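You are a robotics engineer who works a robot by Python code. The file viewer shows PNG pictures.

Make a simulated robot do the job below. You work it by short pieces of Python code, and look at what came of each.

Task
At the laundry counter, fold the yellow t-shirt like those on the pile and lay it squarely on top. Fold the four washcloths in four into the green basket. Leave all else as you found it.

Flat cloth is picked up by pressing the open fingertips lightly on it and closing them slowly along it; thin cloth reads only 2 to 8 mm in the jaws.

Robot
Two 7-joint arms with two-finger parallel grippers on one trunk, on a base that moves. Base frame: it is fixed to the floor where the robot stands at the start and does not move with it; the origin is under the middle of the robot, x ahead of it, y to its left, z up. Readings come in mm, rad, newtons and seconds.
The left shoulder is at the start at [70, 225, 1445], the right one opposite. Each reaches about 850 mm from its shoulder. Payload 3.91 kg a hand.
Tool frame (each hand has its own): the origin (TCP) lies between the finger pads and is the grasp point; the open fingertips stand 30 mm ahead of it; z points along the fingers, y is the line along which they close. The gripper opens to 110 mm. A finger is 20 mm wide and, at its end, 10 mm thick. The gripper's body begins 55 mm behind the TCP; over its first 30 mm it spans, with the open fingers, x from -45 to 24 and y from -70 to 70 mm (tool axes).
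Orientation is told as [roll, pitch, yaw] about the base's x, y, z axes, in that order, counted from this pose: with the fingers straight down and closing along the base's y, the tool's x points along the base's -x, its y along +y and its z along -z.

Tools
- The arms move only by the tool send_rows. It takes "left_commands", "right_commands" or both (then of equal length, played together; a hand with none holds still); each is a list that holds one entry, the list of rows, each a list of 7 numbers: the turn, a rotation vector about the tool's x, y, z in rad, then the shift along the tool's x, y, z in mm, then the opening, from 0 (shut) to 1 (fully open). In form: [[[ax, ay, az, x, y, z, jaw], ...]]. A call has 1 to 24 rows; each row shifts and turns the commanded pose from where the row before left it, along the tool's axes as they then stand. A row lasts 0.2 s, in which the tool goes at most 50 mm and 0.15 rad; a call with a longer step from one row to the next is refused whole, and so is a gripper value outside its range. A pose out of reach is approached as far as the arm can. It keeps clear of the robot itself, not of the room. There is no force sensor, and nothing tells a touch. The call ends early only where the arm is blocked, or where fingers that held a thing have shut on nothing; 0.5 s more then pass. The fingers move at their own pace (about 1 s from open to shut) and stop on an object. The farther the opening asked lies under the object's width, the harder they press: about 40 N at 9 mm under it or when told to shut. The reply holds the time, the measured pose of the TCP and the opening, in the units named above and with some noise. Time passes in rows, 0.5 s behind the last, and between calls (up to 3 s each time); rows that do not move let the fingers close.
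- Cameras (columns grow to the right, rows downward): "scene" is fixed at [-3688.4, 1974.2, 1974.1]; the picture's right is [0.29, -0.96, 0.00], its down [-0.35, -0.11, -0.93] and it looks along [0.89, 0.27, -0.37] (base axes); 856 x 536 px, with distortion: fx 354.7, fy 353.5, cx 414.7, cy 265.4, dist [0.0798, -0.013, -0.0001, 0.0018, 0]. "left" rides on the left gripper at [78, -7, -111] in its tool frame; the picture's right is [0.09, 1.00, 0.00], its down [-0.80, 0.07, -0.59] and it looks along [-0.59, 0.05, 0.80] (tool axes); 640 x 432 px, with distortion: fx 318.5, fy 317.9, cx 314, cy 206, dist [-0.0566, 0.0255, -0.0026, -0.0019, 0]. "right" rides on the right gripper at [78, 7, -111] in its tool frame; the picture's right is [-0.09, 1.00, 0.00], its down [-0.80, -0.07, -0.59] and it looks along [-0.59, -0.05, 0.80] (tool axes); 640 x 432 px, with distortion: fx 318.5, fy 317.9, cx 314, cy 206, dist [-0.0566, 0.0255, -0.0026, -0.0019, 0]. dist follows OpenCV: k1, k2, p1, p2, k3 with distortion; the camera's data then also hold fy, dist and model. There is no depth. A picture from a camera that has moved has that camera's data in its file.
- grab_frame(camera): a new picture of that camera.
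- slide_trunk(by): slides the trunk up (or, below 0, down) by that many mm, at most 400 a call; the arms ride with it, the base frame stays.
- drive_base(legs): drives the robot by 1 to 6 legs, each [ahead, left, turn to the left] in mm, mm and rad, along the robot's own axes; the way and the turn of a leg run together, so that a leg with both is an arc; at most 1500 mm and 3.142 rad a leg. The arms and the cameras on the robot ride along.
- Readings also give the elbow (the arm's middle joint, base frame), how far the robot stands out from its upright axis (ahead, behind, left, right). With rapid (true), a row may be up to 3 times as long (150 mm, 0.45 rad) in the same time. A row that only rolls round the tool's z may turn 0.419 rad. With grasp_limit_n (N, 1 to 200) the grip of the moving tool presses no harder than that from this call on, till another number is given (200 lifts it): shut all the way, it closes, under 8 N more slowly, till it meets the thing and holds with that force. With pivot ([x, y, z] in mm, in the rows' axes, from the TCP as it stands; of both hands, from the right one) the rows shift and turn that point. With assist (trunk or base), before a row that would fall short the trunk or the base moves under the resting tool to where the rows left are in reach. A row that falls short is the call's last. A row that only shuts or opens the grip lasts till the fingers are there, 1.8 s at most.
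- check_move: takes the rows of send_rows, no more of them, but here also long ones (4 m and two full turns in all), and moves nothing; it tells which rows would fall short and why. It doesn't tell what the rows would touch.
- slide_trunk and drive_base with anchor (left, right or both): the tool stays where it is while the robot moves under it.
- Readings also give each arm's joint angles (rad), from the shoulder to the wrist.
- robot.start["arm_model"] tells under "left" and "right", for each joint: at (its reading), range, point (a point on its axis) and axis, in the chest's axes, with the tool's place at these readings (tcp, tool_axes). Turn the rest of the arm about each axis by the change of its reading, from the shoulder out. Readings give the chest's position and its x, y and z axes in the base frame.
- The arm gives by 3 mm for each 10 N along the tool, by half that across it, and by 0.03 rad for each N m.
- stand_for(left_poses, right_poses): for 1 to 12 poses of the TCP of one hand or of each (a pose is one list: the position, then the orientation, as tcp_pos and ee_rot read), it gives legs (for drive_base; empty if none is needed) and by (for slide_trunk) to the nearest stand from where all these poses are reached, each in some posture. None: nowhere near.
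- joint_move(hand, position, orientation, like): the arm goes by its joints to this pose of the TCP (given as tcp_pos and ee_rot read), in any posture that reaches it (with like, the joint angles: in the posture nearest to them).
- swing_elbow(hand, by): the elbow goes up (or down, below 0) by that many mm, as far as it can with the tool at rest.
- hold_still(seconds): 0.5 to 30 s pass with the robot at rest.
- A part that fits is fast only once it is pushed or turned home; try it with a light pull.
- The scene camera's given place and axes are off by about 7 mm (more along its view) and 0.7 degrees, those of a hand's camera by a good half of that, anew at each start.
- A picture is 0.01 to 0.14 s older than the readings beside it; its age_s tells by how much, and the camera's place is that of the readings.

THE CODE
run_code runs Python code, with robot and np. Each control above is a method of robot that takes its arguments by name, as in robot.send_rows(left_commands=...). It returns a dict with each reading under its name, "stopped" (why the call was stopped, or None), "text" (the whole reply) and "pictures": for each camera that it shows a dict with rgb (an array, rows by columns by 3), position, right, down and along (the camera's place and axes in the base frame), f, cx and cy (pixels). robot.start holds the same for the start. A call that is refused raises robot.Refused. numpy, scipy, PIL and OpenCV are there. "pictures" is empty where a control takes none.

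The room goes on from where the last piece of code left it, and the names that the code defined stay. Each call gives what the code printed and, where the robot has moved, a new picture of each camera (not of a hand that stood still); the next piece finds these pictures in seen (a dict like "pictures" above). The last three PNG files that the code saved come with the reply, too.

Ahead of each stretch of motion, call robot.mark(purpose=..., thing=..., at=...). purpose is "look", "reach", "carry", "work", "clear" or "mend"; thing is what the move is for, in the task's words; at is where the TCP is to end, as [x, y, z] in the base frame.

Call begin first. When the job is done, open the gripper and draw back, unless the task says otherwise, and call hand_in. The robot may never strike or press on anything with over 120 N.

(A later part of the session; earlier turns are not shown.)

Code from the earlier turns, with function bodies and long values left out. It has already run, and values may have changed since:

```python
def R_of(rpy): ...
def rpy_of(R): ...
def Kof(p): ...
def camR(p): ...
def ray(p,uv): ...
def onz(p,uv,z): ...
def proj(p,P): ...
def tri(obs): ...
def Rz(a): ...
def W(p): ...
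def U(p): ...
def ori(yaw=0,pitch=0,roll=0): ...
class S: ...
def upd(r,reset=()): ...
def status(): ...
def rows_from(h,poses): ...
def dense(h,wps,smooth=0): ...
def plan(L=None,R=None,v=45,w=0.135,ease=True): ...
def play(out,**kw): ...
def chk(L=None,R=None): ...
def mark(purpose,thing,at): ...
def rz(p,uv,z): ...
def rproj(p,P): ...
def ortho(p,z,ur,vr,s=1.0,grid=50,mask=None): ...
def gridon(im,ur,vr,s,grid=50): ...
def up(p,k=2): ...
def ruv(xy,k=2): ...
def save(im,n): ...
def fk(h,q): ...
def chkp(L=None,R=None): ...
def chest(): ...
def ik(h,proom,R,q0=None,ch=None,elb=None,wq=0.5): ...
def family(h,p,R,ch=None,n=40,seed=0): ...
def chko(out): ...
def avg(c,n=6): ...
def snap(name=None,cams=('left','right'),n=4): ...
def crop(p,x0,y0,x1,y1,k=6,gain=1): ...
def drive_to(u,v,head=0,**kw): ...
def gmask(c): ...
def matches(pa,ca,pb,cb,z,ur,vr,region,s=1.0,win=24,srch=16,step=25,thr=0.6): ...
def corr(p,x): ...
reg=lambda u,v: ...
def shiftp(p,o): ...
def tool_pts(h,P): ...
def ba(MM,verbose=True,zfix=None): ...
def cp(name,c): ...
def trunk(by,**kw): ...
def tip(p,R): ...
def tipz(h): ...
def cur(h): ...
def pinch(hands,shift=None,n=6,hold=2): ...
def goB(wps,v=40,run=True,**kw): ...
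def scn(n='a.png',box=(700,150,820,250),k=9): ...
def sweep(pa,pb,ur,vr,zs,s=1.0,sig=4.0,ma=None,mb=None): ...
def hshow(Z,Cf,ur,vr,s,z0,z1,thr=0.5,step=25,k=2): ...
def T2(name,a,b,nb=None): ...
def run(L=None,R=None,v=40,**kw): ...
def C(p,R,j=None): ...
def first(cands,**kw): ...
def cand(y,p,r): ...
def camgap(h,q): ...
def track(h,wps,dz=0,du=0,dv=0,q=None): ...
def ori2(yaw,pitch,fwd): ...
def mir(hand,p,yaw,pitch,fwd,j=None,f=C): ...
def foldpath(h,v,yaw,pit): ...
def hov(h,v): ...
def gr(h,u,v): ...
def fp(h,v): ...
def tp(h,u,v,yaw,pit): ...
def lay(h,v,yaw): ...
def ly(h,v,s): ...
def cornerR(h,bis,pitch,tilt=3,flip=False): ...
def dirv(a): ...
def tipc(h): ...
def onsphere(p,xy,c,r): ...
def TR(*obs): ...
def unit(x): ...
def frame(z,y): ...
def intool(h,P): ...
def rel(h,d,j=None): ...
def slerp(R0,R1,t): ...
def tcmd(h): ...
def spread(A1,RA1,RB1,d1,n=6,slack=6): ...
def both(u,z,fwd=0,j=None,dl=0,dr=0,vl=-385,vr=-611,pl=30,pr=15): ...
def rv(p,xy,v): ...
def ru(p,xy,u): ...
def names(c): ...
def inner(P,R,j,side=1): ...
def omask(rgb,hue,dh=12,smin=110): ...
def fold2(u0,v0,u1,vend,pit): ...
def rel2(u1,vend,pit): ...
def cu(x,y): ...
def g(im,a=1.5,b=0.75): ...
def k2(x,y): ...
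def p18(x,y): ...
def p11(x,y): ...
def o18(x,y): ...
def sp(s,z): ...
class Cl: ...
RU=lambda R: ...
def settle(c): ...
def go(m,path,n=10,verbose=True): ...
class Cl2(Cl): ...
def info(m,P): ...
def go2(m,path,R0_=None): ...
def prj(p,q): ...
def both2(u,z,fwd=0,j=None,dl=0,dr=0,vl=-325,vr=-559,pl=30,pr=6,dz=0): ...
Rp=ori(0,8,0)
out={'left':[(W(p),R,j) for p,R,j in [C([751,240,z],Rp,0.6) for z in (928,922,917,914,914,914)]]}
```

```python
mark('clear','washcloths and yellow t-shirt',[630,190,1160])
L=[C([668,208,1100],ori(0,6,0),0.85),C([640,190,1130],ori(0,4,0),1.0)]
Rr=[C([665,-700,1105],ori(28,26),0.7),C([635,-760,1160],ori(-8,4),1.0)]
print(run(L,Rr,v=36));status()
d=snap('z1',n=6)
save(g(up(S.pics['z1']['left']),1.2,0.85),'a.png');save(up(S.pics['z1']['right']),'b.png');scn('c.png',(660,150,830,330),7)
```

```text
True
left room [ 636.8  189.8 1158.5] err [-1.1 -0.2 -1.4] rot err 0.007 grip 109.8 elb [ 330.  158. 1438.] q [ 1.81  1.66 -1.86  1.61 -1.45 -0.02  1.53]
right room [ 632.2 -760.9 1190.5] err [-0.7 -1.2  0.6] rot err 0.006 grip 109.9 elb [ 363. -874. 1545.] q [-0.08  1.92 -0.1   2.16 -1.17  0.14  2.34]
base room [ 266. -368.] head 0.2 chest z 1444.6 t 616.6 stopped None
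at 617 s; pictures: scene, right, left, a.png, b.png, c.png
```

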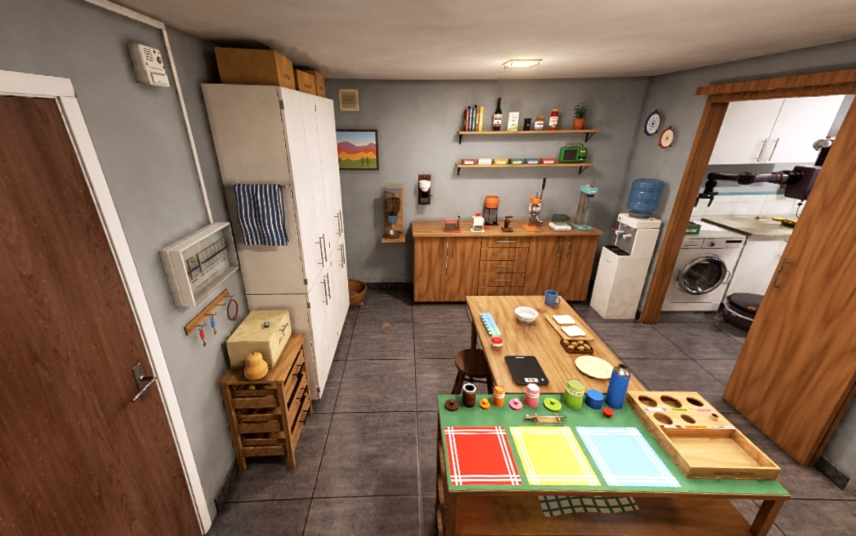

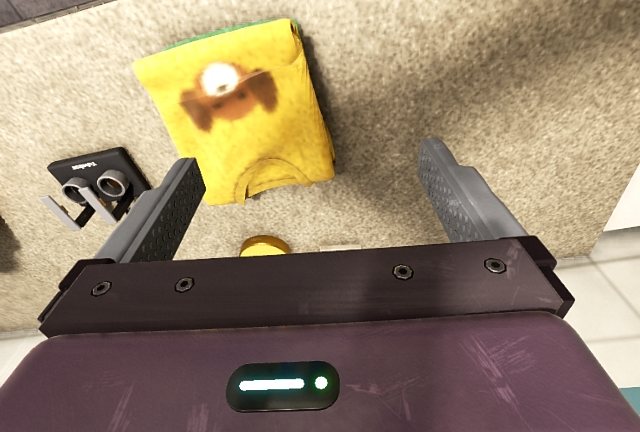

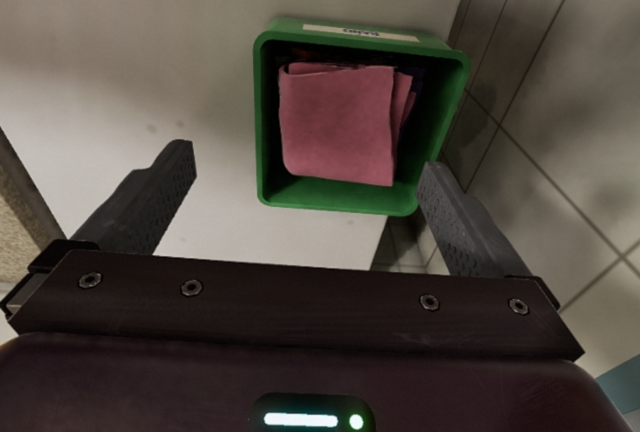

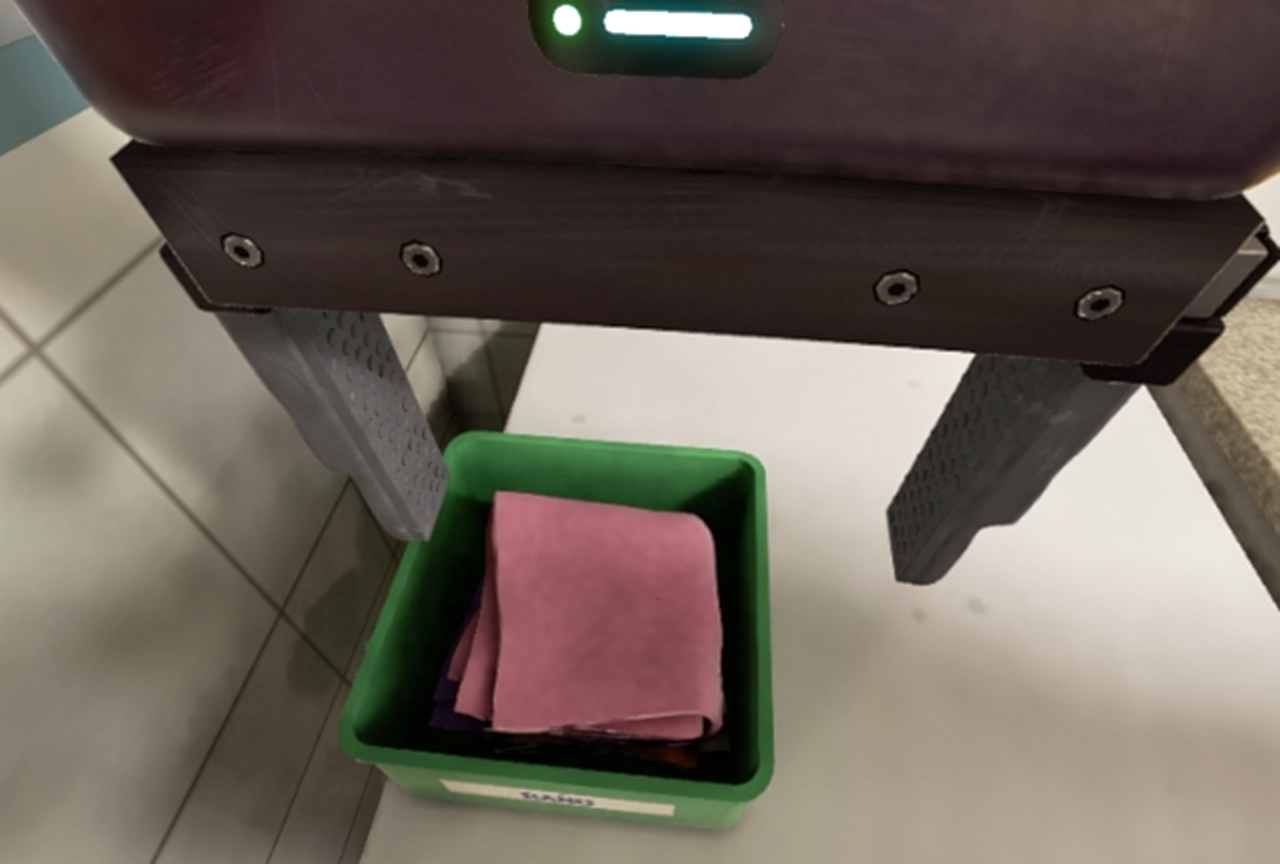

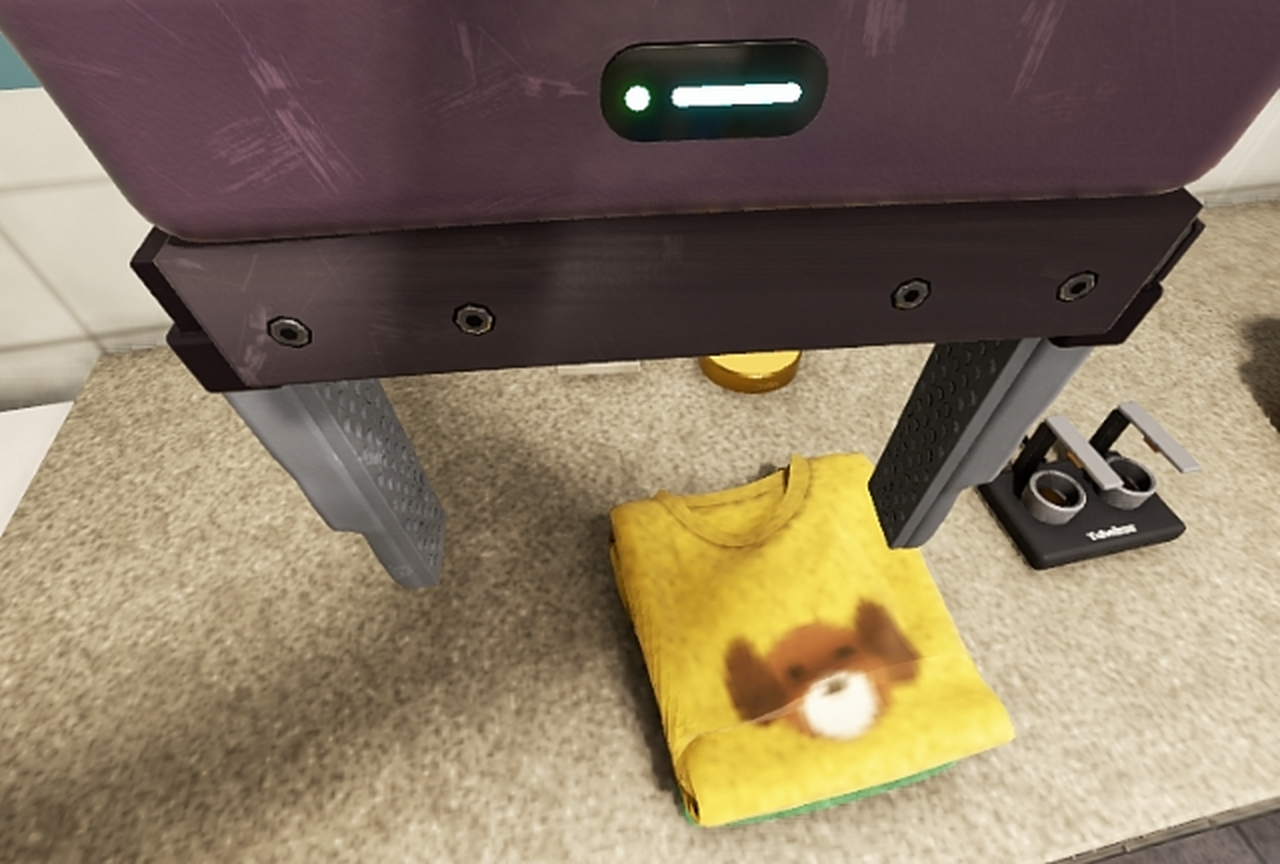

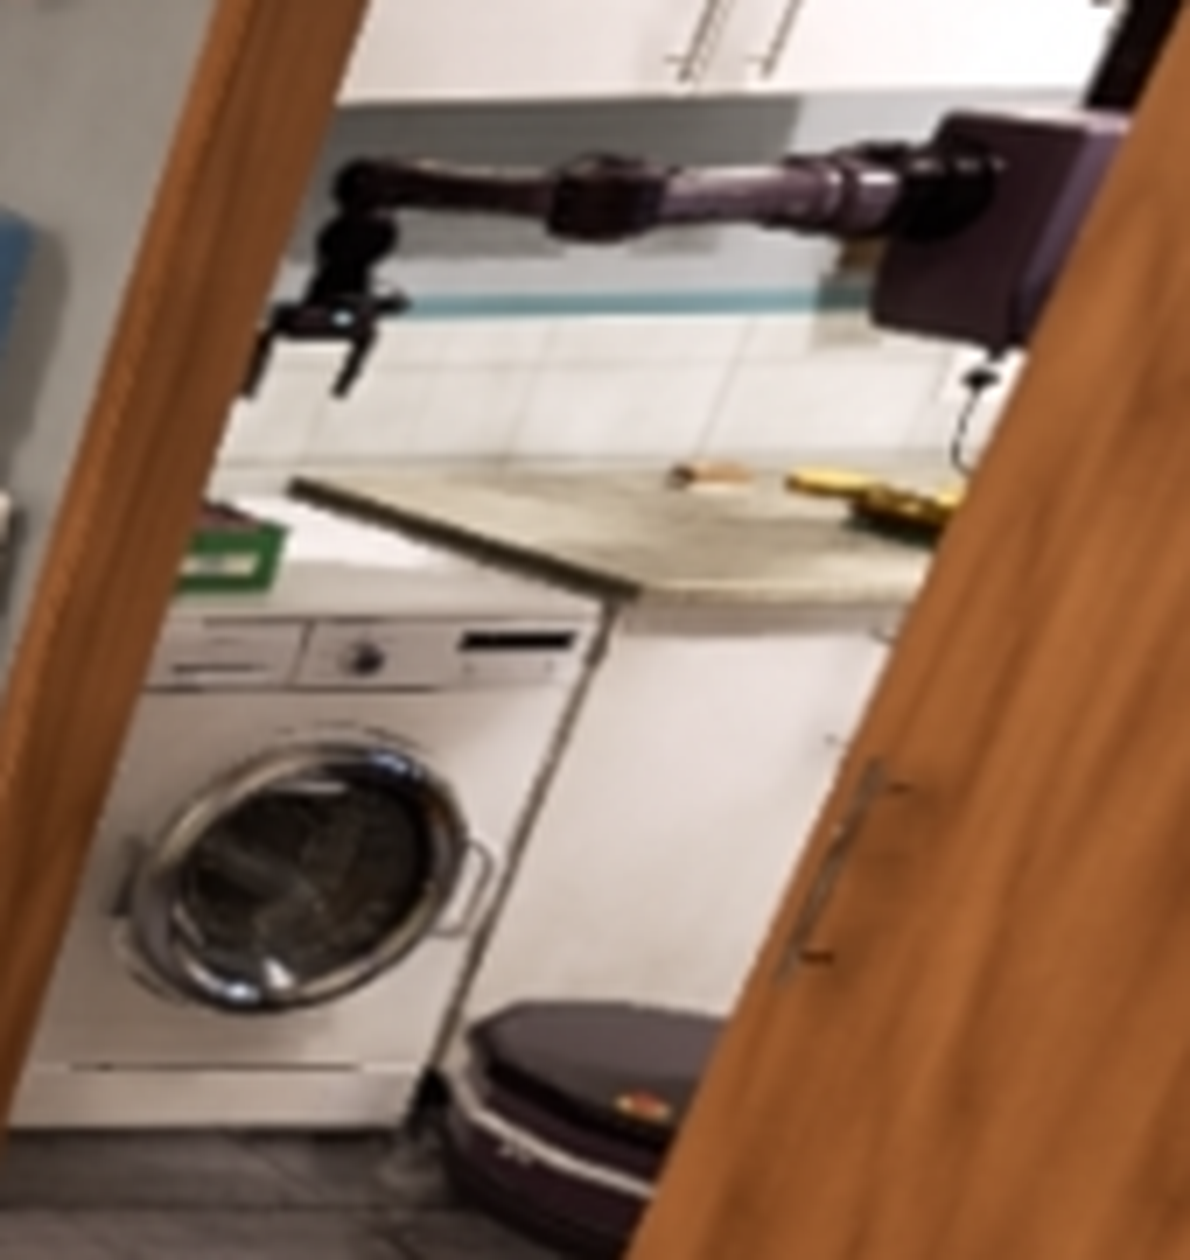

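Request:
hand_in()

```text
Handed in.
```

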